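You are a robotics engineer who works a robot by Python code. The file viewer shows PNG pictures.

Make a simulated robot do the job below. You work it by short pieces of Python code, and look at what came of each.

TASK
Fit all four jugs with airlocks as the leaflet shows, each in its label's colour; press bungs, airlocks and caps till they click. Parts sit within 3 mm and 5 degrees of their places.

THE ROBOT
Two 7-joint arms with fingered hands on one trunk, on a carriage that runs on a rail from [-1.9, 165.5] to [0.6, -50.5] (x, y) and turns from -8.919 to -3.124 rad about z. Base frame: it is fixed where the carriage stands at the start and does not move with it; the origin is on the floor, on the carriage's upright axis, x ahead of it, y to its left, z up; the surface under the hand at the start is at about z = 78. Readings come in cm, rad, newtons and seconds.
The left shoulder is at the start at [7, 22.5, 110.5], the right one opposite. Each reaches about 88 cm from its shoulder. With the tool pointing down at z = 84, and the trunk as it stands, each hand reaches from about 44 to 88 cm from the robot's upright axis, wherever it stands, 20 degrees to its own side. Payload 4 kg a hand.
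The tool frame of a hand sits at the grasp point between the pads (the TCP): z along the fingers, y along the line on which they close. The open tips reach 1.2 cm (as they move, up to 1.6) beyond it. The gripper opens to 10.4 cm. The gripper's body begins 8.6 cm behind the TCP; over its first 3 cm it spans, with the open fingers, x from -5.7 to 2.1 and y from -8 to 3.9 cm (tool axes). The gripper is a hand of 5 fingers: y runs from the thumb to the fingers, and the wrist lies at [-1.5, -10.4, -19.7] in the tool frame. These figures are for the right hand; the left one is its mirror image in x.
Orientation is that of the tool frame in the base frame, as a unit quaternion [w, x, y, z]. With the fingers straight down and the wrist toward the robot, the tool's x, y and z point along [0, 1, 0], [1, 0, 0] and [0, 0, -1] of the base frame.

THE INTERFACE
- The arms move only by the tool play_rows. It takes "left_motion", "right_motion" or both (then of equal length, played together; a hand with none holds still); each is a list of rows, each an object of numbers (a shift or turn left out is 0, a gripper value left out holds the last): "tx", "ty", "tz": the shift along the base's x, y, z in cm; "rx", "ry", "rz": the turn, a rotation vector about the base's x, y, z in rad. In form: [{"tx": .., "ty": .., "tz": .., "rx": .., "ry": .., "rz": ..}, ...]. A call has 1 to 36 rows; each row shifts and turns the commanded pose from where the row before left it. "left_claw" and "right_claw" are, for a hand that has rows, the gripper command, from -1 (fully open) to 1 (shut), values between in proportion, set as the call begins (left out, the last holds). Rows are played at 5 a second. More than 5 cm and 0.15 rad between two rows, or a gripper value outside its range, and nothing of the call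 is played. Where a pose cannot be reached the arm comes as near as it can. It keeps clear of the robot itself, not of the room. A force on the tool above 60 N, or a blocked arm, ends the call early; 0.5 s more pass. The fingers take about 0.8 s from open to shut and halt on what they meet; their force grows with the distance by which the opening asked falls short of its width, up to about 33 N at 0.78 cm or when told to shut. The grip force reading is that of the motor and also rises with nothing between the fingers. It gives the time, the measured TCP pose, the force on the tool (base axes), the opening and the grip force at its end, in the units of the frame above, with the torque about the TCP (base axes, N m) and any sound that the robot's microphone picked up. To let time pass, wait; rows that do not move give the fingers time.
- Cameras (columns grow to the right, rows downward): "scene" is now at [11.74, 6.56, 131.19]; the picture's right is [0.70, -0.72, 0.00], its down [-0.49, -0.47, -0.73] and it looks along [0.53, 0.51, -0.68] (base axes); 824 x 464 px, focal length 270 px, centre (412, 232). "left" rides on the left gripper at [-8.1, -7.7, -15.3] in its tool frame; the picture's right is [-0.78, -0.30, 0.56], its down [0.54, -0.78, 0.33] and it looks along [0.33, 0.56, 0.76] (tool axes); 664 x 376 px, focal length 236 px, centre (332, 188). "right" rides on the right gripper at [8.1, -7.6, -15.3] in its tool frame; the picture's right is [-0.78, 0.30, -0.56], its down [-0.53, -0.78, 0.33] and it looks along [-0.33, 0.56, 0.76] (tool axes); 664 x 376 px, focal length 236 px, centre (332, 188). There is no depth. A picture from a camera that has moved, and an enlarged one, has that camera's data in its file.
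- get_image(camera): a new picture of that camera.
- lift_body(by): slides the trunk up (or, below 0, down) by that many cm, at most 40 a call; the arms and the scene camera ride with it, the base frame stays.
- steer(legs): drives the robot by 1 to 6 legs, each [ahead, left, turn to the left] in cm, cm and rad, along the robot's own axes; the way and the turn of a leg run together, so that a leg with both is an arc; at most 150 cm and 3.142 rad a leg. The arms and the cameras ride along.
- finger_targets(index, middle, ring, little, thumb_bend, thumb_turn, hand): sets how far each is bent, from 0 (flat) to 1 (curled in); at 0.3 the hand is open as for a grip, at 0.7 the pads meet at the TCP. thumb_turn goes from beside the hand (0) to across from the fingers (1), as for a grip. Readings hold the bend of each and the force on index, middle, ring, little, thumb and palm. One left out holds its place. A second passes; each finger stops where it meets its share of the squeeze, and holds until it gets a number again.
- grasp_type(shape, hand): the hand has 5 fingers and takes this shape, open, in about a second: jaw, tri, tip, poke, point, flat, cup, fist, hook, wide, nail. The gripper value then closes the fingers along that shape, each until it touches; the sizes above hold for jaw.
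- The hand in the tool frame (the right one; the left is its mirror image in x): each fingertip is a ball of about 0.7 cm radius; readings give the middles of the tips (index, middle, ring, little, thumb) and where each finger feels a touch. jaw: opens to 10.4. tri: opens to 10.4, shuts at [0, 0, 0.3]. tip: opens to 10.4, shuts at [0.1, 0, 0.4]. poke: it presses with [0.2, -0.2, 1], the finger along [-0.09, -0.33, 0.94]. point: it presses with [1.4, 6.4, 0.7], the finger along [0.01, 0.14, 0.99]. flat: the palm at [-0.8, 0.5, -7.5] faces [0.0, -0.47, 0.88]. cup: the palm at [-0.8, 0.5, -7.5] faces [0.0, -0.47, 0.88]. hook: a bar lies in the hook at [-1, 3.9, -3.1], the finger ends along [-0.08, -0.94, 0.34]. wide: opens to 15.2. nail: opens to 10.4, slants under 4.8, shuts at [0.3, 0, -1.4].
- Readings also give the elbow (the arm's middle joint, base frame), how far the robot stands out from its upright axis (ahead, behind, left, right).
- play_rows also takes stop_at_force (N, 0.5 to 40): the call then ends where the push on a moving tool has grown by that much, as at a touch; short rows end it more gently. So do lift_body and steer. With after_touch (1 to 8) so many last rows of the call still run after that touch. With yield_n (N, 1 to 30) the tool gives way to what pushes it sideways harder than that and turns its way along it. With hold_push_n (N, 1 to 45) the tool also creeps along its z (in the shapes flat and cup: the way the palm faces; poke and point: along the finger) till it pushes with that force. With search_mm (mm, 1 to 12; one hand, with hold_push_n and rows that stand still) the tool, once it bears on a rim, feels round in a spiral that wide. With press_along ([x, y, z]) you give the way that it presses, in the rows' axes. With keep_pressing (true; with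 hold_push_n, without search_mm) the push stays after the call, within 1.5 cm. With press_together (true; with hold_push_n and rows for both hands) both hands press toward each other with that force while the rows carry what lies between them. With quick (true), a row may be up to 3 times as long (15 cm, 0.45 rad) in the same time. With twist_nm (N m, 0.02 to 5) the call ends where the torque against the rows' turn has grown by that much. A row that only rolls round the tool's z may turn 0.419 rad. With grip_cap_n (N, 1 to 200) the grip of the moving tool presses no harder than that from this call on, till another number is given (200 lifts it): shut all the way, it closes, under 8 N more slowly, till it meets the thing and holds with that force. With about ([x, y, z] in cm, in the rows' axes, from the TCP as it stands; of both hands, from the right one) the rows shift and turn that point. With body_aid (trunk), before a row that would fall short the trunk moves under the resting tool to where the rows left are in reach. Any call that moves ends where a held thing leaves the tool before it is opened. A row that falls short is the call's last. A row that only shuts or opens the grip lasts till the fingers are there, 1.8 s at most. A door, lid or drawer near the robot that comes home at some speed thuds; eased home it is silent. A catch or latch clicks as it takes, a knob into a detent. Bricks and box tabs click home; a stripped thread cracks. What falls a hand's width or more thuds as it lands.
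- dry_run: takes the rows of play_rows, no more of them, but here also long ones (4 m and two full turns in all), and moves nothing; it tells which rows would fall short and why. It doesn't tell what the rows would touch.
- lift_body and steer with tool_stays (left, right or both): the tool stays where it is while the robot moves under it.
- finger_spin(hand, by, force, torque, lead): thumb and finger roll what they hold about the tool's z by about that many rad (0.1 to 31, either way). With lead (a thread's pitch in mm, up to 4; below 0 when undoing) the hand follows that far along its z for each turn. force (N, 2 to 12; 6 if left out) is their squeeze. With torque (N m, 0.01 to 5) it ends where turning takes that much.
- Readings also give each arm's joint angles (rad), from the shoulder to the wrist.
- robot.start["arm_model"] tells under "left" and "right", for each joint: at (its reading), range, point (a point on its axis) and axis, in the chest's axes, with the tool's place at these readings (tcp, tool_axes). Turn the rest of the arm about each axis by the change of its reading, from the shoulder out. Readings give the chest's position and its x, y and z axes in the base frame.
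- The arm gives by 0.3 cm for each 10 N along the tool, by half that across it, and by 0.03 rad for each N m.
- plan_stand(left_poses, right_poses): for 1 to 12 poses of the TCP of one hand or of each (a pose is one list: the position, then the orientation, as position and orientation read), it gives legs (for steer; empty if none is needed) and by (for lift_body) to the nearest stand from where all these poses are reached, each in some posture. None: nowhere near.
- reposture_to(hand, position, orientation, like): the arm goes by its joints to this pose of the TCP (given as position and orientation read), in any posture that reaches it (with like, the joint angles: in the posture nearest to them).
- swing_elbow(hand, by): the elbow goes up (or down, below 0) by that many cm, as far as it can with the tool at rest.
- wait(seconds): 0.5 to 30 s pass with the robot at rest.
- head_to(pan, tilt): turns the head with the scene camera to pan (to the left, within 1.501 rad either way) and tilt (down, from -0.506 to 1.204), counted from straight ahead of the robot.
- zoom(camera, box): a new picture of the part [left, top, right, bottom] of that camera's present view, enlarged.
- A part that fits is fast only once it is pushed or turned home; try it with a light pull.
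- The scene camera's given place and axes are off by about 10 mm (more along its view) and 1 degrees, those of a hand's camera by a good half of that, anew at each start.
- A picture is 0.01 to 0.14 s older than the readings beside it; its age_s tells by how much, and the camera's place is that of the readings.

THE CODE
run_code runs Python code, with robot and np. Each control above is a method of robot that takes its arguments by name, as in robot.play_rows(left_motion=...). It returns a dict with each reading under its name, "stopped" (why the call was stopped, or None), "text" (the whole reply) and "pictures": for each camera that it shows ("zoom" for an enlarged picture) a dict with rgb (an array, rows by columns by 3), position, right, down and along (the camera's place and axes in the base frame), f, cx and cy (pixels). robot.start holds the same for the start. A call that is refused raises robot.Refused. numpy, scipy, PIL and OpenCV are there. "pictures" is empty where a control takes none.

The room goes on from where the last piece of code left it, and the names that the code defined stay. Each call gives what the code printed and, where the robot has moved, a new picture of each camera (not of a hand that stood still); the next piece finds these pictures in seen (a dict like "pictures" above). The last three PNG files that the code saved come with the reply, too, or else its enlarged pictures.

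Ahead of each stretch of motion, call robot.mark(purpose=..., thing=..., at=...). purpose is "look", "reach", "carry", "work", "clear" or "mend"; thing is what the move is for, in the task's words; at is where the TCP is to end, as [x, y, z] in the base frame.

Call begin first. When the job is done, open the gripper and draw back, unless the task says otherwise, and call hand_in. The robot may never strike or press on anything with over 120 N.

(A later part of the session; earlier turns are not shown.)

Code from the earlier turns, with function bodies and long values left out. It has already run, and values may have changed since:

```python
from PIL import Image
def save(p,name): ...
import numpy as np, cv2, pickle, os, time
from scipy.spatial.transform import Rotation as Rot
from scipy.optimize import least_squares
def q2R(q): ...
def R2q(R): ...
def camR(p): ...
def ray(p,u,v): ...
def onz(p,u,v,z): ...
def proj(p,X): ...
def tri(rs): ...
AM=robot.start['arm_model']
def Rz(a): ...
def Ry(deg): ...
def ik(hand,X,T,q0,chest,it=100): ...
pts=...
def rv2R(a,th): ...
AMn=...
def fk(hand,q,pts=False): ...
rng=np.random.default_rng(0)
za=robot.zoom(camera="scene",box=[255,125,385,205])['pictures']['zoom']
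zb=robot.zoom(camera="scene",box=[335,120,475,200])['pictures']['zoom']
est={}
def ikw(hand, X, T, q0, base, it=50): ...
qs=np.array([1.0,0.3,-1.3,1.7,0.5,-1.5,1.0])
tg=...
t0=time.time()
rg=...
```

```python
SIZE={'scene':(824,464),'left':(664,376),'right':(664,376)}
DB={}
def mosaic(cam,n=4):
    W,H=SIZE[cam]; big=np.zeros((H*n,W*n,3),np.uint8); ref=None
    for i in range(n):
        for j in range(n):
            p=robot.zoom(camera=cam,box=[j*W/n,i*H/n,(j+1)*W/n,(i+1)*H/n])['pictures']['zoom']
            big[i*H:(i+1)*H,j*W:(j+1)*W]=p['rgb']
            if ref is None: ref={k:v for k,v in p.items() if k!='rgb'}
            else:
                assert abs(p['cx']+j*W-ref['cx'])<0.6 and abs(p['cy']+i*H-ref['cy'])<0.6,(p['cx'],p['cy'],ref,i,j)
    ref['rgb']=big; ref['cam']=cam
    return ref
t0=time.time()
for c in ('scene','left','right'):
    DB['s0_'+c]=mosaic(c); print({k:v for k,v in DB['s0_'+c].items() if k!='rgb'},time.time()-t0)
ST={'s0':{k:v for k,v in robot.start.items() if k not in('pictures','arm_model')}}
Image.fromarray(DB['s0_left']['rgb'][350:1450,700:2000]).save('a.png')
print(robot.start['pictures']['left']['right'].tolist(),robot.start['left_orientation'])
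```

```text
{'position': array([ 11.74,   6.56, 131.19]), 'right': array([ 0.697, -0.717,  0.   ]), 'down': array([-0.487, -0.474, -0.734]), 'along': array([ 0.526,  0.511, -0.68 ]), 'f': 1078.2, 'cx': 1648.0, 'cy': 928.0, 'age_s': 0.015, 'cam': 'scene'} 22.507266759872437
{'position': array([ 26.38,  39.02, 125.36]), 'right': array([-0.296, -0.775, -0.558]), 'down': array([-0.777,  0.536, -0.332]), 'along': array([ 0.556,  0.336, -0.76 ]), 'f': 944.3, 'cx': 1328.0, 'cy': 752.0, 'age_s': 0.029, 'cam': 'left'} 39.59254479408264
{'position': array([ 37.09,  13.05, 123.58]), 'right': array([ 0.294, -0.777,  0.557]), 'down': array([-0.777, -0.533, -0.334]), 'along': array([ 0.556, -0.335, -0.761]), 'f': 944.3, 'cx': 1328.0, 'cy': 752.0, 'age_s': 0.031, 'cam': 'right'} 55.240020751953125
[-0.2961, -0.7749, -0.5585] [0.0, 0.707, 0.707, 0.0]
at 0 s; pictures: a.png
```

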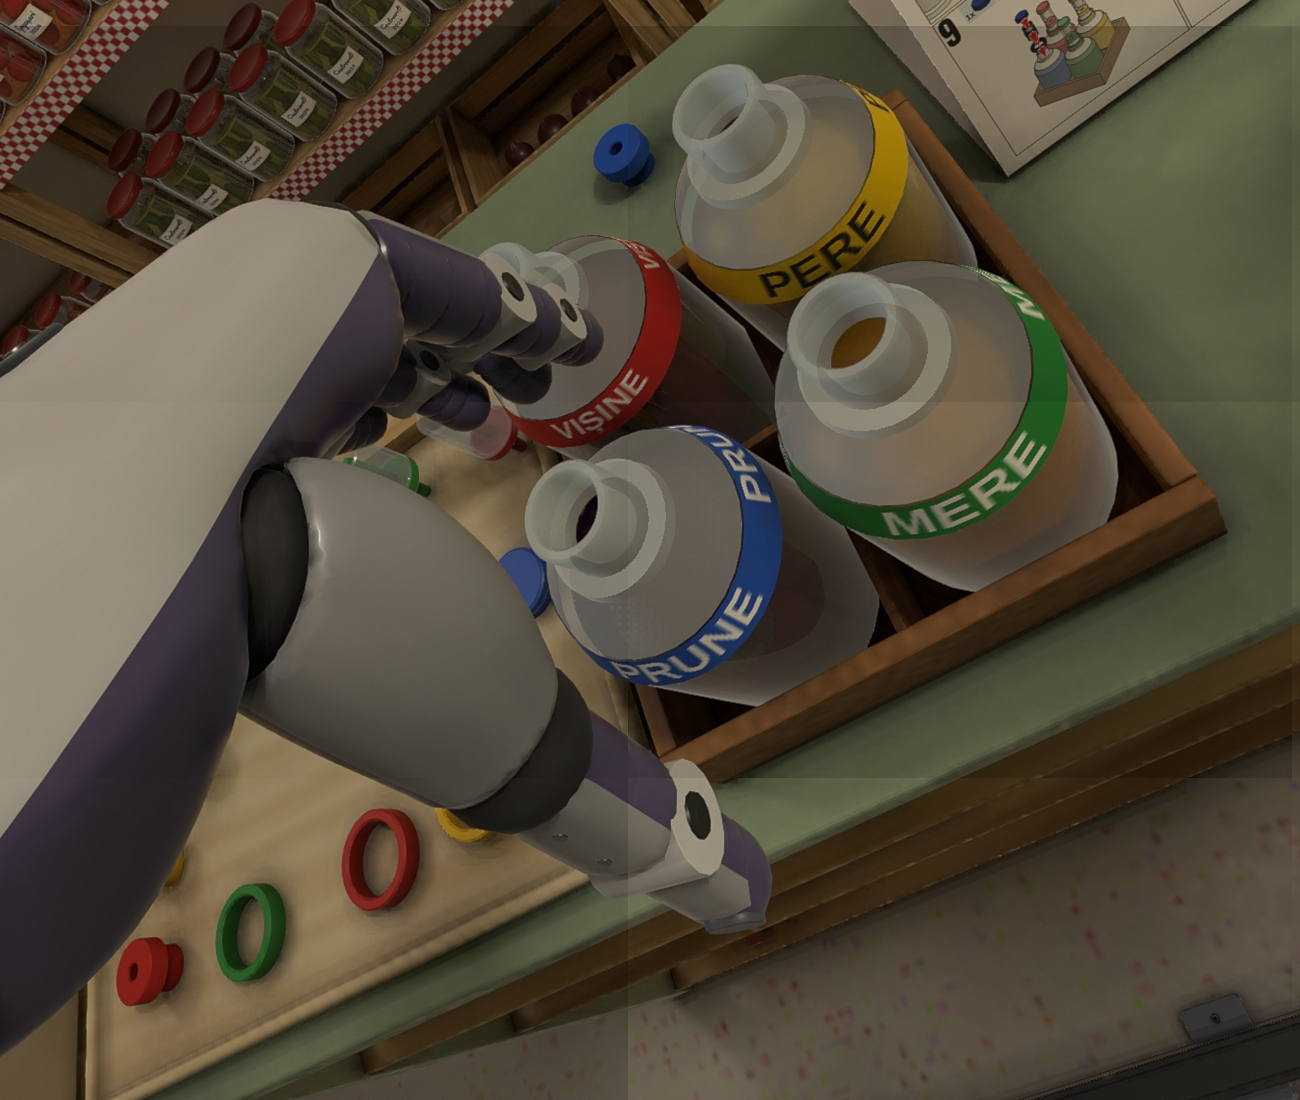

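```python
LOG=[]
def keep(r,name=None):
    global cur
    cur={k:v for k,v in r.items() if k not in('pictures',)}
    LOG.append(cur)
    if name: ST[name]=cur
    return r
robot.mark(purpose="reach",thing="green ring (stand between jugs and tray)",at=[33.2,111,120])
r=keep(robot.lift_body(by=10),'s1'); print(r['stopped'],r['chest position'])
r=keep(robot.steer(legs=[[-0.7,64,0]]),'s2'); print(r['text'])
```

```text
None [0.03, -0.02, 120.35]
clock: 5.5
left_position: [33.63, 111.91, 120.02]
left_orientation: [0.0, 0.71, 0.704, 0.001]
left_wrist_force: [0.1, -0.1, 0.1]
left_moment: [0.01, 0.0, 0.0]
left_width: 10.36
left_finger_force: 0.1
left_shape: jaw
left_bend: [0.3, 0.3, 0.3, 0.3, 0.3, 0.97]
left_finger forces: [0.0, 0.0, 0.0, 0.0, 0.1, 0.0]
left_fingertips: [[-0.55, 5.81, 0.29], [1.07, 5.88, 0.36], [2.76, 6.03, 0.06], [4.31, 5.65, -1.89], [0.0, -5.96, 0.18]]
left_joint angles: [-0.464, 1.34, 1.374, 2.093, 1.607, -1.84, 0.305]
left_elbow: [4.49, 121.21, 115.03]
right_position: [44.34, 69.42, 118.11]
right_orientation: [-0.002, 0.71, 0.704, 0.0]
right_wrist_force: [0.1, -0.1, -0.3]
right_moment: [0.01, 0.0, 0.03]
right_width: 10.37
right_finger_force: 0.1
right_shape: jaw
right_bend: [0.3, 0.3, 0.3, 0.3, 0.3, 0.97]
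right_finger forces: [0.0, 0.0, 0.0, 0.0, 0.0, 0.0]
right_fingertips: [[0.61, 5.83, 0.32], [-1.11, 5.93, 0.42], [-2.79, 5.9, 0.06], [-4.32, 5.72, -1.91], [0.06, -5.93, 0.2]]
right_joint angles: [1.904, 0.216, -1.335, 1.902, -1.813, 1.822, -1.522]
right_elbow: [37.65, 36.84, 131.77]
trunk travel left (down, up): [-69.8, 24.2]
robot x, y, heading: [-0.87, 65.12, -0.008]
stands out: [52.5, 22.8, 122.6, 137.8]
chest position: [-0.73, 64.92, 120.28]
chest axes: [[1.0, -0.0085, -0.0002], [0.0085, 1.0, 0.0011], [0.0002, -0.0011, 1.0]]
head pan, tilt: [0.771, 0.747]
at 6 s; pictures: scene, right, left
```

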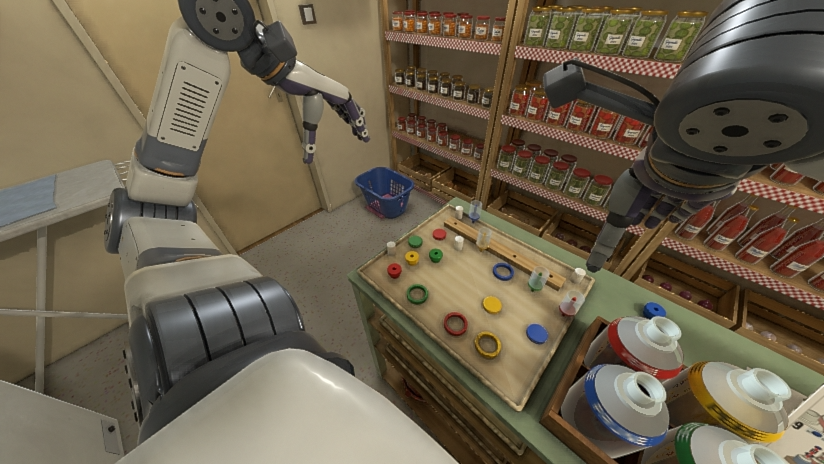

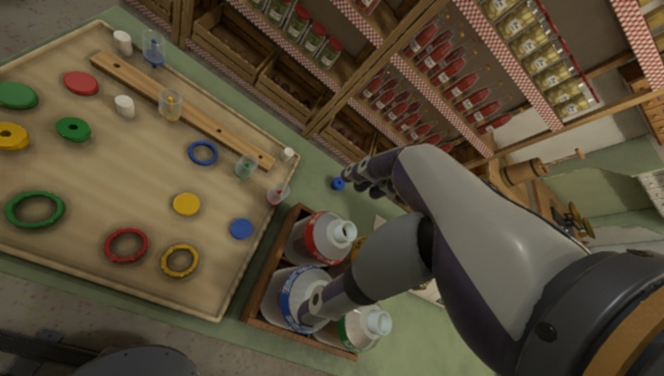

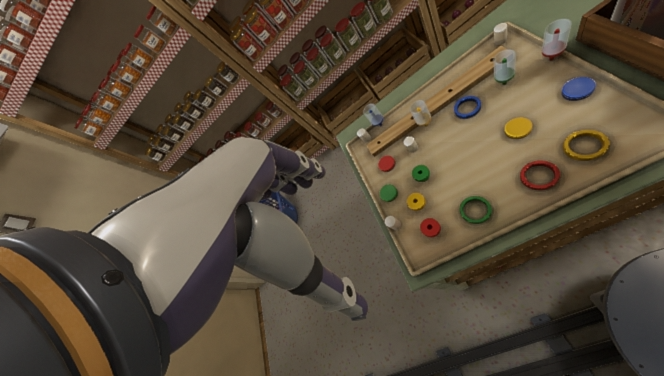

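```python
for c in ('scene','left','right'):
    DB['s2_'+c]=mosaic(c); print({k:v for k,v in DB['s2_'+c].items() if k!='rgb'})
Image.fromarray(DB['s2_scene']['rgb'][750:1700,1380:2750]).save('a.png')
Image.fromarray(DB['s2_left']['rgb'][0:1200,1330:2656]).save('b.png')
Image.fromarray(DB['s2_right']['rgb'][0:1504,0:1650]).save('c.png')
```

```text
{'position': array([ 11.11,  71.41, 140.98]), 'right': array([ 0.691, -0.723, -0.001]), 'down': array([-0.491, -0.469, -0.734]), 'along': array([ 0.53 ,  0.508, -0.679]), 'f': 1078.2, 'cx': 1648.0, 'cy': 928.0, 'age_s': 0.04, 'cam': 'scene'}
{'position': array([ 26.04, 103.68, 135.19]), 'right': array([-0.304, -0.773, -0.557]), 'down': array([-0.772,  0.542, -0.332]), 'along': array([ 0.558,  0.329, -0.761]), 'f': 944.3, 'cx': 1328.0, 'cy': 752.0, 'age_s': 0.02, 'cam': 'left'}
{'position': array([ 36.45,  77.73, 133.44]), 'right': array([ 0.291, -0.779,  0.555]), 'down': array([-0.781, -0.529, -0.332]), 'along': array([ 0.553, -0.337, -0.762]), 'f': 944.3, 'cx': 1328.0, 'cy': 752.0, 'age_s': 0.022, 'cam': 'right'}
at 6 s; pictures: a.png, b.png, c.png
```

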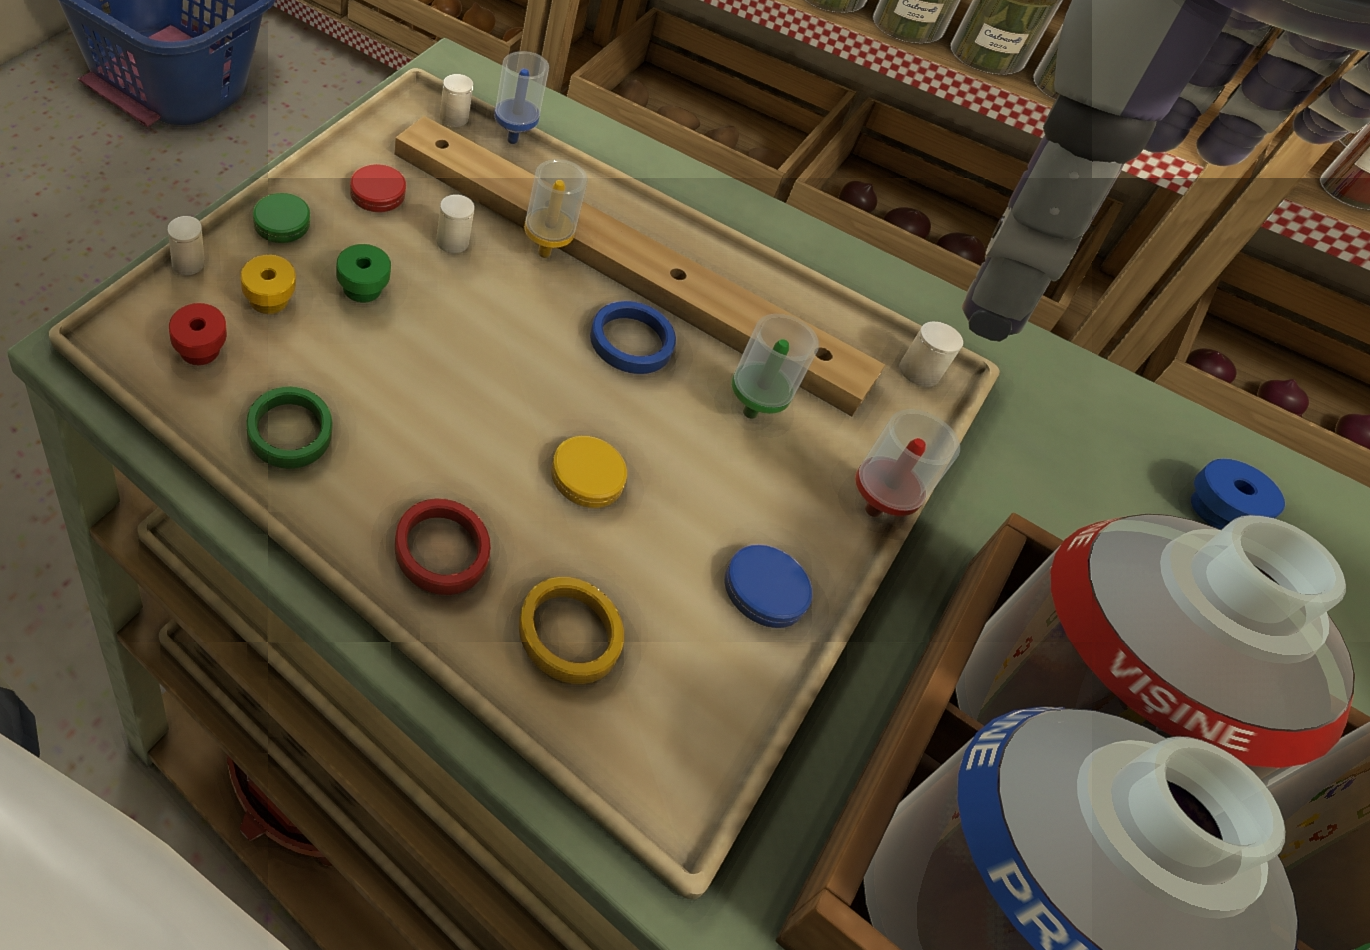

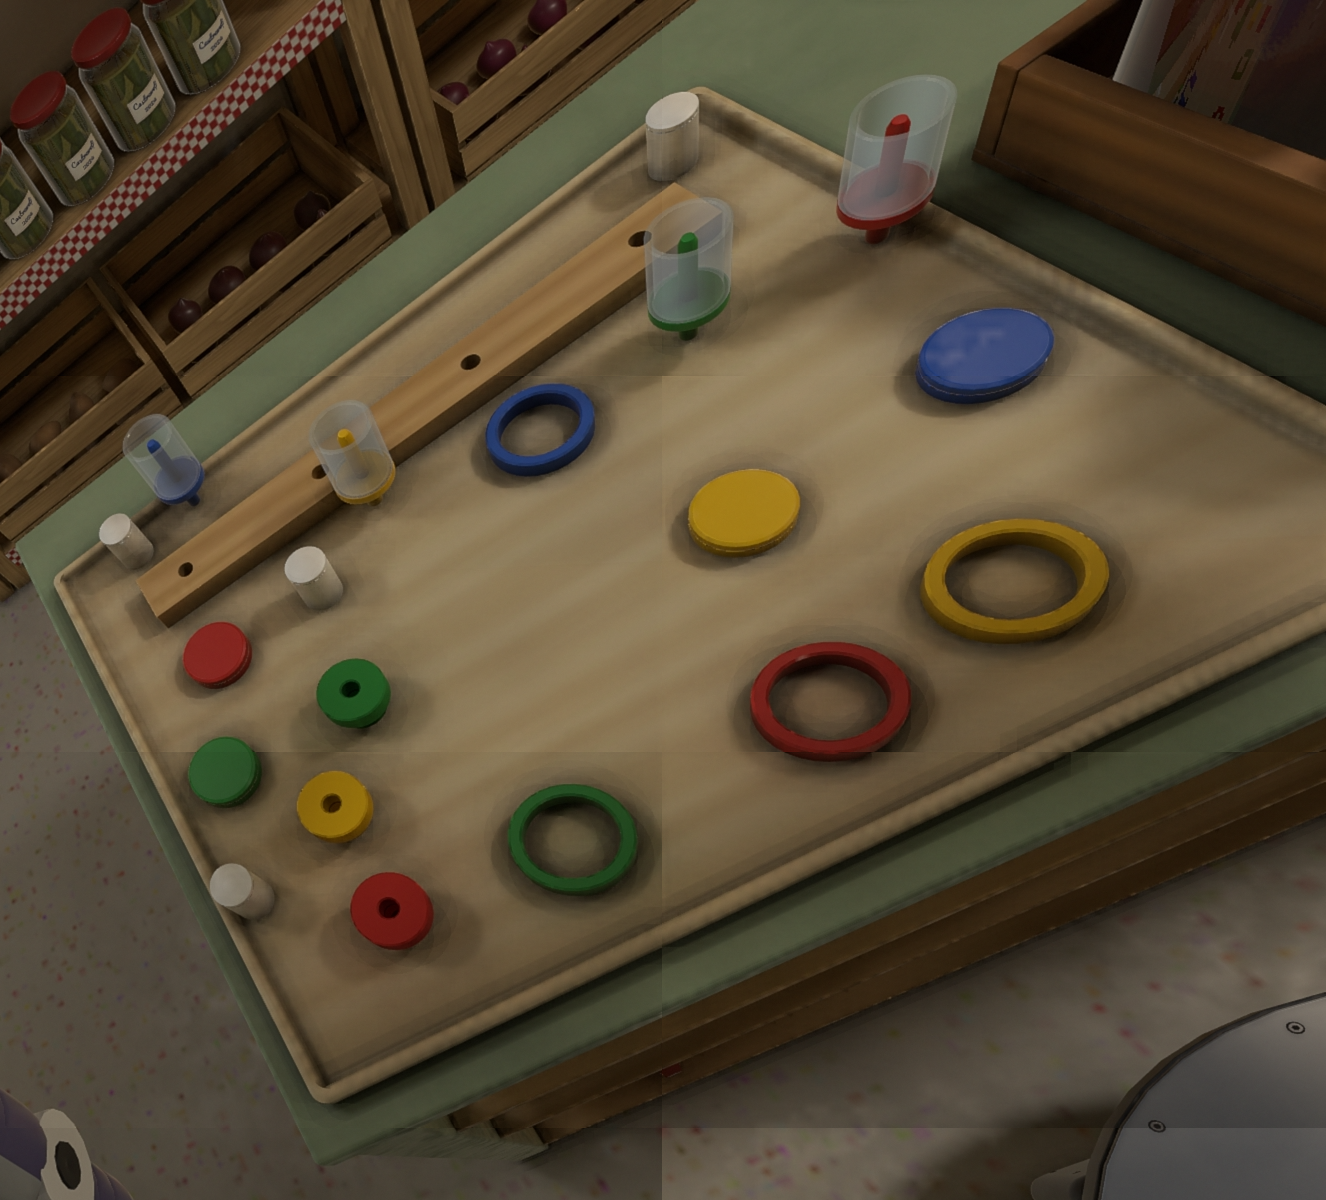

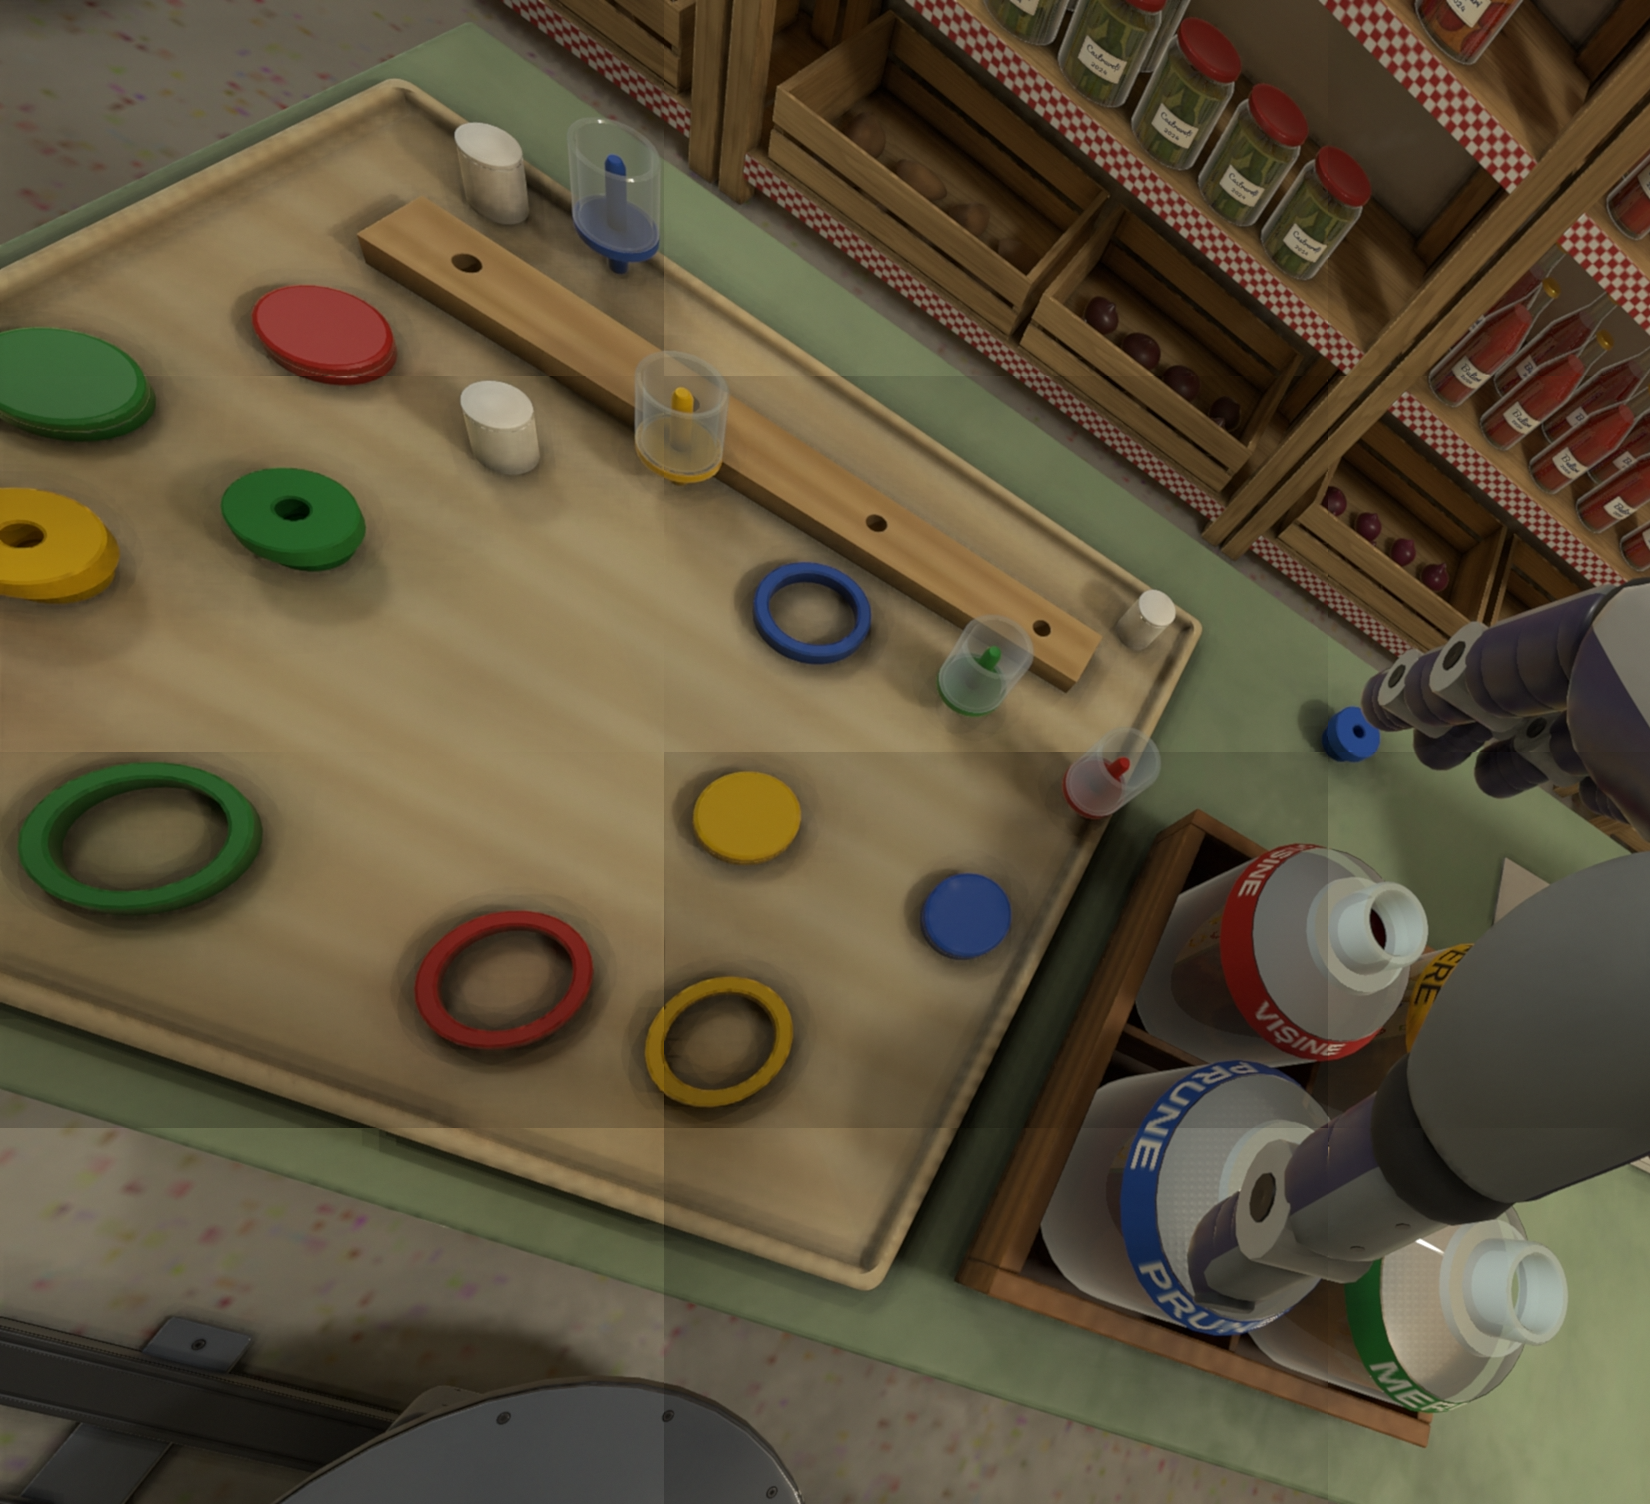

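```python
robot.mark(purpose="reach",thing="green ring",at=[46,100,120])
r=keep(robot.steer(legs=[[0,0,-0.29]]),'s3'); print(r['text'])
for c in ('scene','left','right'):
    DB['s3_'+c]=mosaic(c); print({k:v for k,v in DB['s3_'+c].items() if k!='rgb'})
```

```text
clock: 7.0
left_position: [45.75, 100.19, 120.01]
left_orientation: [0.0, 0.806, 0.593, 0.0]
left_wrist_force: [-0.5, -1.0, 0.6]
left_moment: [-0.01, 0.0, 0.01]
left_width: 10.36
left_finger_force: 0.1
left_shape: jaw
left_bend: [0.3, 0.3, 0.3, 0.3, 0.3, 0.97]
left_finger forces: [0.1, 0.0, 0.1, 0.1, 0.1, 0.0]
left_fingertips: [[-0.55, 5.81, 0.29], [1.07, 5.88, 0.36], [2.76, 6.03, 0.06], [4.31, 5.65, -1.89], [0.0, -5.96, 0.18]]
left_joint angles: [-0.464, 1.34, 1.374, 2.093, 1.607, -1.841, 0.305]
left_elbow: [20.63, 117.38, 114.77]
right_position: [43.54, 56.42, 118.16]
right_orientation: [0.001, 0.805, 0.593, -0.001]
right_wrist_force: [-0.1, -0.3, 0.3]
right_moment: [-0.02, 0.02, -0.01]
right_width: 10.37
right_finger_force: 0.1
right_shape: jaw
right_bend: [0.3, 0.3, 0.3, 0.3, 0.3, 0.97]
right_finger forces: [0.0, 0.0, 0.0, 0.0, 0.0, 0.0]
right_fingertips: [[0.61, 5.83, 0.32], [-1.11, 5.93, 0.42], [-2.79, 5.9, 0.06], [-4.32, 5.72, -1.91], [0.06, -5.93, 0.2]]
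right_joint angles: [1.904, 0.216, -1.335, 1.904, -1.813, 1.82, -1.522]
right_elbow: [27.84, 27.08, 131.87]
trunk travel left (down, up): [-69.8, 24.2]
robot x, y, heading: [-0.63, 64.89, -0.3]
stands out: [54.4, 49.7, 120.3, 134.8]
chest position: [-0.81, 65.28, 120.22]
chest axes: [[0.9548, -0.2974, 0.0004], [0.2974, 0.9548, -0.0008], [-0.0001, 0.0009, 1.0]]
head pan, tilt: [0.771, 0.747]
{'position': array([ 12.43,  67.99, 140.97]), 'right': array([ 0.453, -0.892,  0.001]), 'down': array([-0.606, -0.308, -0.733]), 'along': array([ 0.654,  0.331, -0.68 ]), 'f': 1078.2, 'cx': 1648.0, 'cy': 928.0, 'age_s': 0.046, 'cam': 'scene'}
{'position': array([ 36.05,  94.67, 135.2 ]), 'right': array([-0.513, -0.651, -0.559]), 'down': array([-0.581,  0.743, -0.332]), 'along': array([ 0.631,  0.154, -0.76 ]), 'f': 944.3, 'cx': 1328.0, 'cy': 752.0, 'age_s': 0.026, 'cam': 'left'}
{'position': array([ 38.58,  66.6 , 133.39]), 'right': array([ 0.052, -0.829,  0.557]), 'down': array([-0.901, -0.28 , -0.332]), 'along': array([ 0.431, -0.485, -0.761]), 'f': 944.3, 'cx': 1328.0, 'cy': 752.0, 'age_s': 0.028, 'cam': 'right'}
at 7 s; pictures: scene, right, left, 161_zoom.png, 162_zoom.png, 163_zoom.png
```

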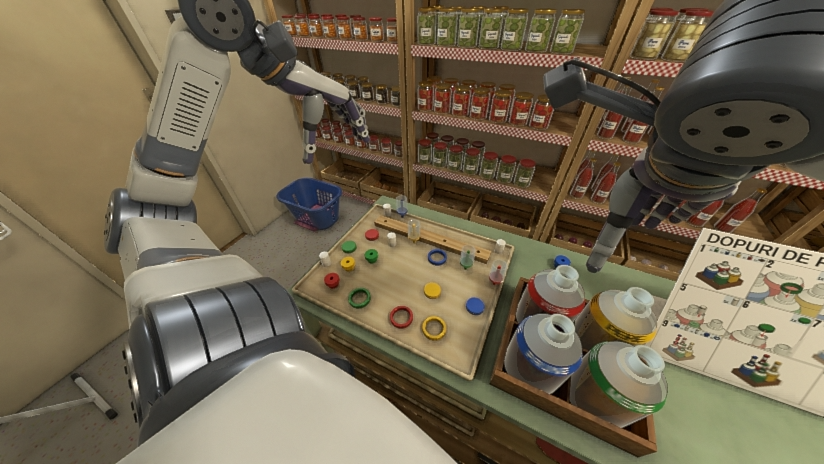

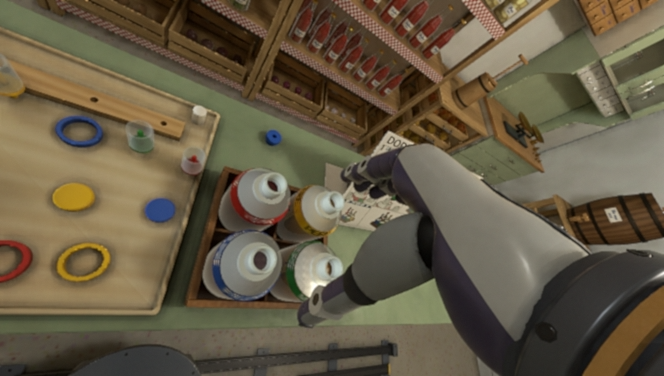

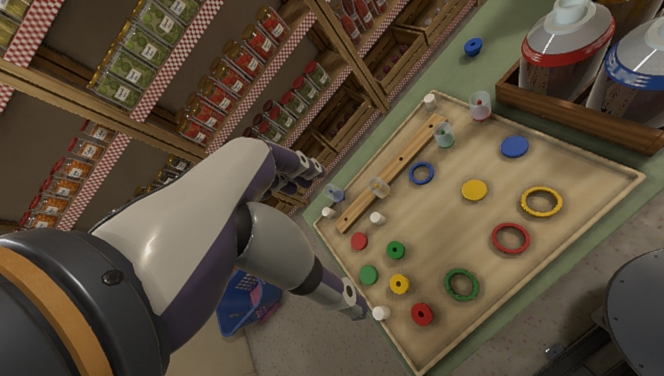

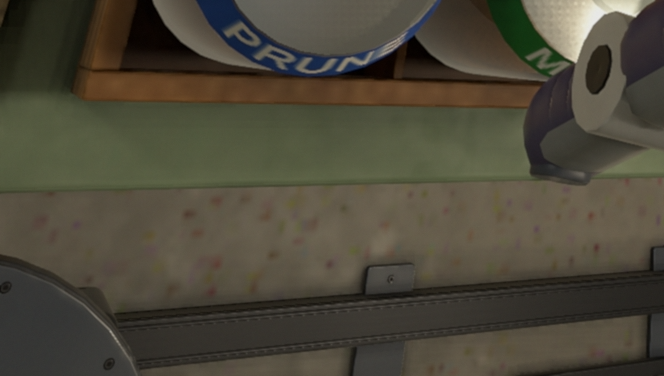

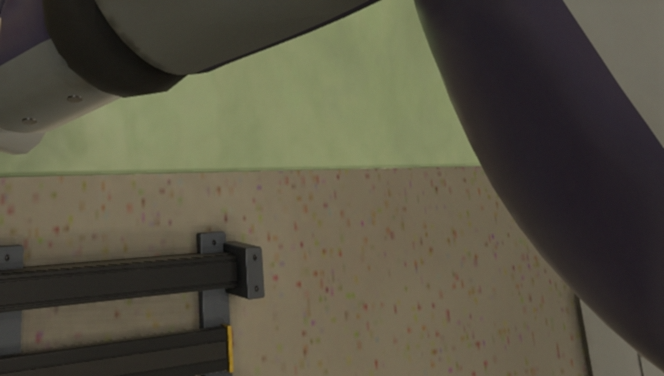

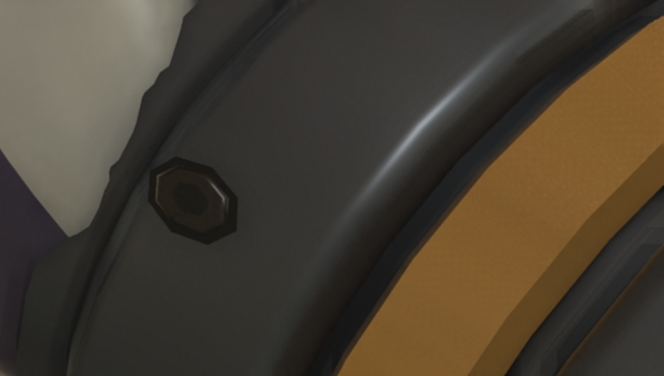

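```python
def tiny(): Image.fromarray(np.zeros((8,8,3),np.uint8)).save('t.png')
def orthoR(p):
    U,_,Vt=np.linalg.svd(camR(p)); return U@Vt
def Kof(p): return np.array([[p['f'],0,p['cx']-0.5],[0,p['f'],p['cy']-0.5],[0,0,1]])
def plane_view(p,kind,res):
    # returns warped image and H mapping warped px -> mosaic px
    R=orthoR(p);c=np.array(p['position'])
    if kind=='table': O=np.array([92,125,78.5]);U=np.array([0,-1,0.]);V=np.array([-1,0,0.]);w,h=140,62
    if kind=='floor': O=np.array([130,260,0]);U=np.array([0,-1,0.]);V=np.array([-1,0,0.]);w,h=330,170
    if kind=='shelf': O=np.array([140,250,170]);U=np.array([0,-1,0.]);V=np.array([0,0,-1.]);w,h=330,170
    H=Kof(p)@R.T@np.c_[U*res,V*res,O-c]
    W,Hh=int(w/res),int(h/res)
    g=cv2.cvtColor(p['rgb'],cv2.COLOR_RGB2GRAY)
    im=cv2.warpPerspective(g,H,(W,Hh),flags=cv2.INTER_LINEAR|cv2.WARP_INVERSE_MAP)
    uu,vv=np.meshgrid(np.arange(W),np.arange(Hh))
    d=H[2,0]*uu+H[2,1]*vv+H[2,2]
    m=cv2.warpPerspective(np.full(g.shape,255,np.uint8),H,(W,Hh),flags=cv2.INTER_NEAREST|cv2.WARP_INVERSE_MAP)
    m[d<=0]=0; m=cv2.erode(m,np.ones((15,15),np.uint8))
    return im,m,H
sift=cv2.SIFT_create(nfeatures=12000,contrastThreshold=0.012)
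FE={}
t0=time.time()
for k,p in DB.items():
    for kind,res in (('table',0.06),('floor',0.16),('shelf',0.15)):
        im,m,H=plane_view(p,kind,res)
        kp,de=sift.detectAndCompute(im,m)
        if not kp: continue
        xy=np.array([q.pt for q in kp]); h=np.c_[xy,np.ones(len(xy))]@H.T
        FE[k,kind]=(h[:,:2]/h[:,2:]+0.5,de,np.array([q.angle for q in kp]),np.array([q.size for q in kp]))
print({k:len(v[0]) for k,v in FE.items()},time.time()-t0)
tiny()
```

```text
{('s0_scene', 'table'): 5921, ('s0_scene', 'floor'): 2807, ('s0_scene', 'shelf'): 11786, ('s0_left', 'table'): 3925, ('s0_left', 'floor'): 2447, ('s0_left', 'shelf'): 8952, ('s0_right', 'table'): 2984, ('s0_right', 'floor'): 1219, ('s0_right', 'shelf'): 3259, ('s2_scene', 'table'): 3620, ('s2_scene', 'floor'): 2621, ('s2_scene', 'shelf'): 11877, ('s2_left', 'table'): 2098, ('s2_left', 'floor'): 2030, ('s2_left', 'shelf'): 7973, ('s2_right', 'table'): 4181, ('s2_right', 'floor'): 2024, ('s2_right', 'shelf'): 8463, ('s3_scene', 'table'): 5627, ('s3_scene', 'floor'): 2681, ('s3_scene', 'shelf'): 11903, ('s3_left', 'table'): 4255, ('s3_left', 'floor'): 2255, ('s3_left', 'shelf'): 8790, ('s3_right', 'table'): 4821, ('s3_right', 'floor'): 2708, ('s3_right', 'shelf'): 7169} 37.799856424331665
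at 7 s; pictures: t.png
```

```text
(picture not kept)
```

```python
import itertools
def rays(p,uv,R=None):
    R=orthoR(p) if R is None else R
    d=np.c_[(uv[:,0]-p['cx'])/p['f'],(uv[:,1]-p['cy'])/p['f'],np.ones(len(uv))]@R.T
    return d/np.linalg.norm(d,axis=1)[:,None]
def mid2(c1,d1,c2,d2):
    b=c2-c1; a=(d1*d2).sum(1); e=d1@b; f=d2@b; den=np.maximum(1-a*a,1e-9)
    s=(e-a*f)/den; t=(a*e-f)/den
    X1=c1+d1*s[:,None];X2=c2+d2*t[:,None]
    return (X1+X2)/2,np.linalg.norm(X1-X2,axis=1),s,t
fl=cv2.BFMatcher()
MT=[]
keys=[k for k in DB]
for a,b in itertools.combinations(keys,2):
    n=[]
    for kind in ('table','floor','shelf'):
        A=FE[a,kind];B=FE[b,kind]
        ms=fl.knnMatch(A[1],B[1],k=2)
        g=np.array([(m.queryIdx,m.trainIdx) for m,m2 in ms if m.distance<0.7*m2.distance]).reshape(-1,2)
        if not len(g): continue
        da=(A[2][g[:,0]]-B[2][g[:,1]]+180)%360-180
        ua=A[0][g[:,0]];ub=B[0][g[:,1]]
        X,gap,s,t=mid2(np.array(DB[a]['position']),rays(DB[a],ua),np.array(DB[b]['position']),rays(DB[b],ub))
        ok=(np.abs(da)<25)&(gap<1.2+0.025*s)&(s>25)&(t>25)&(s<350)&(A[3][g[:,0]]<14)
        if kind=='table': ok&=(X[:,2]>70)&(X[:,2]<100)
        if kind=='floor': ok&=(np.abs(X[:,2])<25)
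        if kind=='shelf': ok&=(X[:,0]>100)
        n.append(int(ok.sum()))
        if ok.sum()>3: MT.append((a,b,kind,ua[ok],ub[ok]))
    print(a,b,n)
tiny()
```

```text
s0_scene s0_left [65, 34, 332]
s0_scene s0_right [207, 2, 1]
s0_scene s2_scene [7, 45, 142]
s0_scene s2_left [3, 36, 99]
s0_scene s2_right [2, 1, 53]
s0_scene s3_scene [7, 0, 248]
s0_scene s3_left [2, 3, 106]
s0_scene s3_right [2, 0, 13]
s0_left s0_right [45, 3, 0]
s0_left s2_scene [26, 11, 208]
s0_left s2_left [0, 10, 175]
s0_left s2_right [0, 8, 62]
s0_left s3_scene [219, 1, 232]
s0_left s3_left [0, 6, 192]
s0_left s3_right [10, 3, 27]
s0_right s2_scene [3, 0, 0]
s0_right s2_left [0, 0, 0]
s0_right s2_right [0, 0, 30]
s0_right s3_scene [9, 0, 27]
s0_right s3_left [0, 0, 0]
s0_right s3_right [3, 0, 58]
s2_scene s2_left [20, 97, 333]
s2_scene s2_right [32, 7, 73]
s2_scene s3_scene [349, 104, 993]
s2_scene s3_left [14, 48, 361]
s2_scene s3_right [27, 0, 51]
s2_left s2_right [22, 27, 54]
s2_left s3_scene [11, 20, 227]
s2_left s3_left [55, 26, 287]
s2_left s3_right [5, 2, 29]
s2_right s3_scene [22, 2, 130]
s2_right s3_left [63, 15, 247]
s2_right s3_right [63, 11, 514]
s3_scene s3_left [22, 49, 327]
s3_scene s3_right [68, 0, 82]
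s3_left s3_right [20, 2, 111]
at 7 s; pictures: t.png
```

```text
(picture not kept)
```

```python
CAMS=['scene','left','right']
def applyerr(p,m,v=None):
    R=orthoR(p);c=np.array(p['position'],float)
    c=c+R@m[:3]; R=R@Rot.from_rotvec(m[3:]).as_matrix()
    if v is not None:
        c=c+v[:3]; R=Rot.from_rotvec(v[3:]).as_matrix()@R
    return c,R
def ba_res(x,MT,fs,det=False):
    M=x[:18].reshape(3,6);V=x[18:].reshape(-1,6)
    P={k:applyerr(DB[k],M[CAMS.index(DB[k]['cam'])],V[i]) for i,k in enumerate(keys)}
    out=[]
    for a,b,kind,ua,ub in MT:
        d1=rays(DB[a],ua,P[a][1]);d2=rays(DB[b],ub,P[b][1]);bb=P[b][0]-P[a][0];bb=bb/np.linalg.norm(bb)
        n1=np.cross(bb,d1);n2=np.cross(bb,d2)
        e=(n1*d2).sum(1)/np.sqrt((n1**2).sum(1)+(n2**2).sum(1))*1000
        out.append(e)
    if det: return out
    e=np.concatenate(out)
    e=np.sign(e)*np.sqrt(np.log1p((e/fs)**2))*0.6
    pri=np.r_[(M[:,:3]/np.array([[0.8],[0.5],[0.5]])).ravel(),(M[:,3:]/np.array([[0.012],[0.008],[0.008]])).ravel(),(V[:,:3]/0.07).ravel(),(V[:,3:]/0.001).ravel()]
    return np.r_[e,pri]
x=np.zeros(18+6*len(keys))
for fs in (15,5,2,0.8,0.5):
    s=least_squares(ba_res,x,args=(MT,fs),x_scale=np.tile([1,1,1,.01,.01,.01],len(x)//6),max_nfev=15);x=s.x
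    e=np.concatenate(ba_res(x,MT,fs,True));print(fs,np.median(np.abs(e)),(np.abs(e)<1).mean())
print(x[:18].reshape(3,6)*[1,1,1,57.3,57.3,57.3]);print(x[18:].reshape(-1,6)*[1,1,1,57.3,57.3,57.3])
C=np.linalg.inv(s.jac.T@s.jac);print(np.sqrt(np.diag(C))[:18].reshape(3,6)*[1,1,1,57.3,57.3,57.3])
xBA=x.copy()
tiny()
```

```text
15 0.4680323585357683 0.7009658725048293
5 0.29250922533774454 0.7620090148100451
2 0.19358692315821657 0.7721828718609144
0.8 0.14744789319147036 0.7732131358660657
0.5 0.13796274240367734 0.7721828718609144
[[ 0.65   0.78  -1.201 -0.03  -1.101  0.216]
 [ 0.307  0.274 -0.342  0.04  -0.247 -0.488]
 [-0.209 -0.309  0.087 -0.302  0.114 -0.089]]
[[ 0.012 -0.023  0.065 -0.007  0.016  0.004]
 [-0.005  0.004 -0.051 -0.062  0.008 -0.039]
 [-0.024  0.017 -0.032 -0.006  0.07   0.036]
 [-0.012 -0.015 -0.023 -0.018  0.01   0.001]
 [-0.022  0.041  0.047  0.103 -0.044  0.018]
 [ 0.078 -0.061  0.006 -0.029 -0.023 -0.07 ]
 [ 0.004  0.027 -0.04   0.022 -0.03  -0.   ]
 [ 0.003 -0.052  0.004 -0.032  0.041  0.028]
 [-0.033  0.061  0.024  0.017 -0.05   0.032]]
[[0.173 0.271 0.258 0.103 0.089 0.073]
 [0.233 0.193 0.271 0.113 0.084 0.063]
 [0.226 0.195 0.27  0.101 0.088 0.085]]
at 7 s; pictures: t.png
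```

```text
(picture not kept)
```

```python
from scipy.ndimage import map_coordinates, gaussian_filter
MOUNT={c:xBA[6*i:6*i+6].copy() for i,c in enumerate(CAMS)}
VERR={k:xBA[18+6*i:24+6*i].copy() for i,k in enumerate(keys)}
def cal(p,key=None,m=None,v=None):
    if v is None and key is not None: v=VERR.get(key)
    c,R=applyerr(p,MOUNT[p['cam']] if m is None else m,v)
    q=dict(p);q['position']=c;q['right'],q['down'],q['along']=R.T
    return q
def CV(k): return cal(DB[k],k)
def score(rgb,col):
    f=rgb.astype(np.float32);R,G,B=f[...,0],f[...,1],f[...,2];s=R+G+B+20
    if col=='g': return (G-R)/s
    if col=='r': return (R-G)/s
    if col=='y': return (G+0.3*R-1.6*B)/s*0.7
    if col=='b': return (B-R)/s
    if col=='w': return (B-R)/s*1.5+np.log(s)*0.1
    if col=='i': return np.log(s)*0.3
    if col=='d': return -np.log(s)*0.3
# dims
D=dict(ringR=2.65,ringr=2.05,ringH=1.0,ringc=0.08,bungR=1.85,bungH=2.7,bungh=1.2,plugR=1.3,holer=0.42,bungc=0.1,capR=1.95,capH=1.1,capR2=1.9,capc=0.1,flR=1.1,flH=3.4,flc=0.08,
 stemR=0.42,stemH=1.9,coneH=2.6,baseR=1.65,baseH=3.0,cupR=1.6,cupH=7.6,tubeR=0.36,tubeH=6.6,tubeR2=0.25,
 neckR=1.85,neckr=1.4,flangeR=2.7,flangeZ=-2.6,labR1=5.0,labZ1=-5.5,labR2=5.6,labZ2=-7.2)
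def pieces(t,D):
    # list of (circles, mode); origin at the bottom of the part (neck: at its top rim)
    if t=='ring':
        c=D['ringc'];return [([(D['ringR']-c,0),(D['ringR'],c),(D['ringR'],D['ringH']-c),(D['ringR']-c,D['ringH'])],'out'),([(D['ringr'],c),(D['ringr'],D['ringH']-c)],'hole')]
    if t=='bung':
        c=D['bungc'];z=D['bungH']-D['bungh'];return [([(D['bungR'],z),(D['bungR'],D['bungH']-c),(D['bungR']-c,D['bungH'])],'out'),([(D['plugR']-0.1,0),(D['plugR'],0.15),(D['plugR'],z)],'out'),([(D['holer'],D['bungH'])],'dark')]
    if t=='cap':
        c=D['capc'];return [([(D['capR2'],0),(D['capR'],D['capH']*0.5),(D['capR'],D['capH']-c),(D['capR']-c,D['capH'])],'out')]
    if t=='float':
        c=D['flc'];return [([(D['flR'],0),(D['flR'],D['flH']-c),(D['flR']-c,D['flH'])],'out')]
ANG=np.linspace(0,2*np.pi,120,endpoint=False)
def o2w(pose,L):
    return L@Rot.from_rotvec([pose[3],pose[4],0]).as_matrix().T+pose[:3]
def loc(circ,ci,ang):
    c=np.array(circ)[ci];return np.c_[c[:,0]*np.cos(ang),c[:,0]*np.sin(ang),c[:,1]]
def samples(p,t,pose,D,step=3):
    out=[];P=pieces(t,D);hulls=[]
    for circ,mode in P:
        ci=np.repeat(np.arange(len(circ)),len(ANG));an=np.tile(ANG,len(circ))
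        uv=proj(p,o2w(pose,loc(circ,ci,an)));h=cv2.convexHull(uv.astype(np.float32),returnPoints=False).ravel()
        hulls.append((ci,an,uv,h))
    for k,(circ,mode) in enumerate(P):
        ci,an,uv,h=hulls[k]
        if mode=='hole':
            segs=[]
            for j in range(2):
                idx=np.arange(len(ANG))+j*len(ANG);oth=uv[np.arange(len(ANG))+(1-j)*len(ANG)].astype(np.float32)
                for a in range(len(ANG)):
                    if cv2.pointPolygonTest(oth,tuple(map(float,uv[idx[a]])),True)>1: segs.append((idx[a],idx[(a+1)%len(ANG)],uv[idx].mean(0)))
        else: segs=[(h[a],h[(a+1)%len(h)],uv[h].mean(0)) for a in range(len(h))]
        acc=0
        for a,b,cen in segs:
            d=uv[b]-uv[a];L=np.linalg.norm(d)
            if L<1e-6: continue
            n=np.array([d[1],-d[0]])/L
            if n@(uv[a]-cen)<0: n=-n
            if mode=='hole': n=-n
            while acc<L:
                w=acc/L;pt=uv[a]+w*d;acc+=step
                if mode=='out' and any(m=='out' and j!=k and cv2.pointPolygonTest(hulls[j][2][hulls[j][3]].astype(np.float32),tuple(map(float,pt)),True)>-1.5 for j,(c_,m) in enumerate(P)): continue
                out.append((k,ci[a],an[a],ci[b],an[b],w,pt[0],pt[1],n[0],n[1]))
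            acc-=L
    return np.array(out).reshape(-1,10)
def spts(S,t,pose,D):
    P=pieces(t,D);L=np.zeros((len(S),3))
    for k,(circ,mode) in enumerate(P):
        m=S[:,0]==k
        if m.any(): L[m]=loc(circ,S[m,1].astype(int),S[m,2])*(1-S[m,5:6])+loc(circ,S[m,3].astype(int),S[m,4])*S[m,5:6]
    return o2w(pose,L)
def find_edges(p,t,col,pose,D,w,thr=0.012,step=3):
    S=samples(p,t,pose,D,step);H,W=p['rgb'].shape[:2]
    if not len(S): return S
    S=S[(S[:,6]>w+3)&(S[:,6]<W-w-3)&(S[:,7]>w+3)&(S[:,7]<H-w-3)]
    if len(S)<5: return S[:0]
    x0,y0=np.maximum(0,(S[:,6:8].min(0)-w-8)).astype(int);x1,y1=(S[:,6:8].max(0)+w+8).astype(int)
    crop=p['rgb'][y0:y1,x0:x1];P=pieces(t,D);ok=np.zeros(len(S),bool)
    ts=np.arange(-w-1,w+1.01,0.25)
    for k,(circ,mode) in enumerate(P):
        m=np.where(S[:,0]==k)[0]
        if not len(m): continue
        sc=gaussian_filter(score(crop,'d' if mode=='dark' else 'i' if mode.startswith('any') else col),0.8)
        xs=S[m,6,None]+S[m,8,None]*ts-0.5-x0;ys=S[m,7,None]+S[m,9,None]*ts-0.5-y0
        v=map_coordinates(sc,[ys,xs],order=1,mode='nearest');g=-(v[:,8:]-v[:,:-8])/2;tt=ts[4:-4]
        if mode.startswith('any'): g=np.abs(g)
        j=np.argmax(g*np.exp(-0.5*(tt/(w*1.0))**2),1);gm=g[np.arange(len(m)),j]
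        off=np.zeros(len(m))
        for i in range(len(m)):
            a,b=max(0,j[i]-5),min(len(tt),j[i]+6);ww=np.maximum(g[i,a:b]-0.5*gm[i],0)+1e-12;off[i]=(ww*tt[a:b]).sum()/ww.sum()
        ok[m]=(gm>(thr*0.3 if mode.startswith('any') else thr))&(j>0)&(j<len(tt)-1)
        S[m,6]+=S[m,8]*off;S[m,7]+=S[m,9]*off
    return S[ok]
def eres(p,S,t,pose,D): return ((proj(p,spts(S,t,pose,D))-S[:,6:8])*S[:,8:10]).sum(1)
def overlay(p,items,box=None,scale=2,pad=25):
    pts=[samples(p,t,pose,D,4)[:,6:8] for t,pose in items];allp=np.vstack(pts)
    H,W=p['rgb'].shape[:2]
    if box is None: box=[*np.maximum(allp.min(0)-pad,0).astype(int),*np.minimum(allp.max(0)+pad,[W,H]).astype(int)]
    im=cv2.resize(p['rgb'][box[1]:box[3],box[0]:box[2]],None,fx=scale,fy=scale,interpolation=cv2.INTER_CUBIC).copy()
    for u,v in allp: cv2.circle(im,(int(((u-box[0])*scale-0.5)*16),int(((v-box[1])*scale-0.5)*16)),12,(255,0,255),-1,cv2.LINE_AA,4)
    return im
# first guesses from two views
sc=CV('s2_scene');lf=CV('s2_left')
pk={'gring':((289,421),(572,837)),'rring':((442,541),(830,697)),'yring':((573,624),(1017,574)),'bring':((634,332),(540,424)),
'gbung':((364,263),(350,689)),'ybung':((269,275),(332,803)),'rbung':((198,324),(389,908)),
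'gcap':((281,212),(223,768)),'rcap':((378,183),(216,651)),'ycap':((591,466),(744,506)),'bcap':((770,581),(986,350)),
'f1':((185,229),(233,886)),'f2':((457,207),(306,567)),'f3':((458,85),(117,530)),'f4':((939,339),(672,111)),
'gair':((783,343),(688,237)),'rair':((917,443),(898,119)),'yair':((559,183),(345,433)),'bair':((524,72),(153,443))}
G={}
for n,(a,b) in pk.items():
    X,e=tri([ray(sc,a[0]+1380,a[1]+750),ray(lf,b[0]+1330,b[1])]);G[n]=X;print(n,X,round(e[0],2))
tiny()
```

```text
gring [40.862 99.111 79.89 ] 0.02
rring [41.108 86.368 79.82 ] 0.02
yring [42.11  77.757 79.955] 0.02
bring [63.516 86.377 79.917] 0.0
gbung [ 54.214 104.004  81.373] 0.0
ybung [ 48.511 108.401  81.269] 0.0
rbung [ 41.561 108.711  81.412] 0.02
gcap [ 54.853 113.228  80.071] 0.04
rcap [ 62.876 109.816  79.988] 0.02
ycap [51.909 82.65  79.847] 0.01
bcap [52.473 70.843 79.776] 0.03
f1 [ 46.67  115.605  82.443] 0.04
f2 [ 62.814 102.015  82.43 ] 0.05
f3 [ 75.215 111.229  82.475] 0.0
f4 [75.105 70.415 82.526] 0.12
gair [63.689 77.371 86.345] 0.02
rair [62.112 68.426 86.318] 0.09
yair [66.489 95.899 86.471] 0.02
bair [ 76.033 105.535  86.426] 0.02
at 7 s; pictures: t.png
```

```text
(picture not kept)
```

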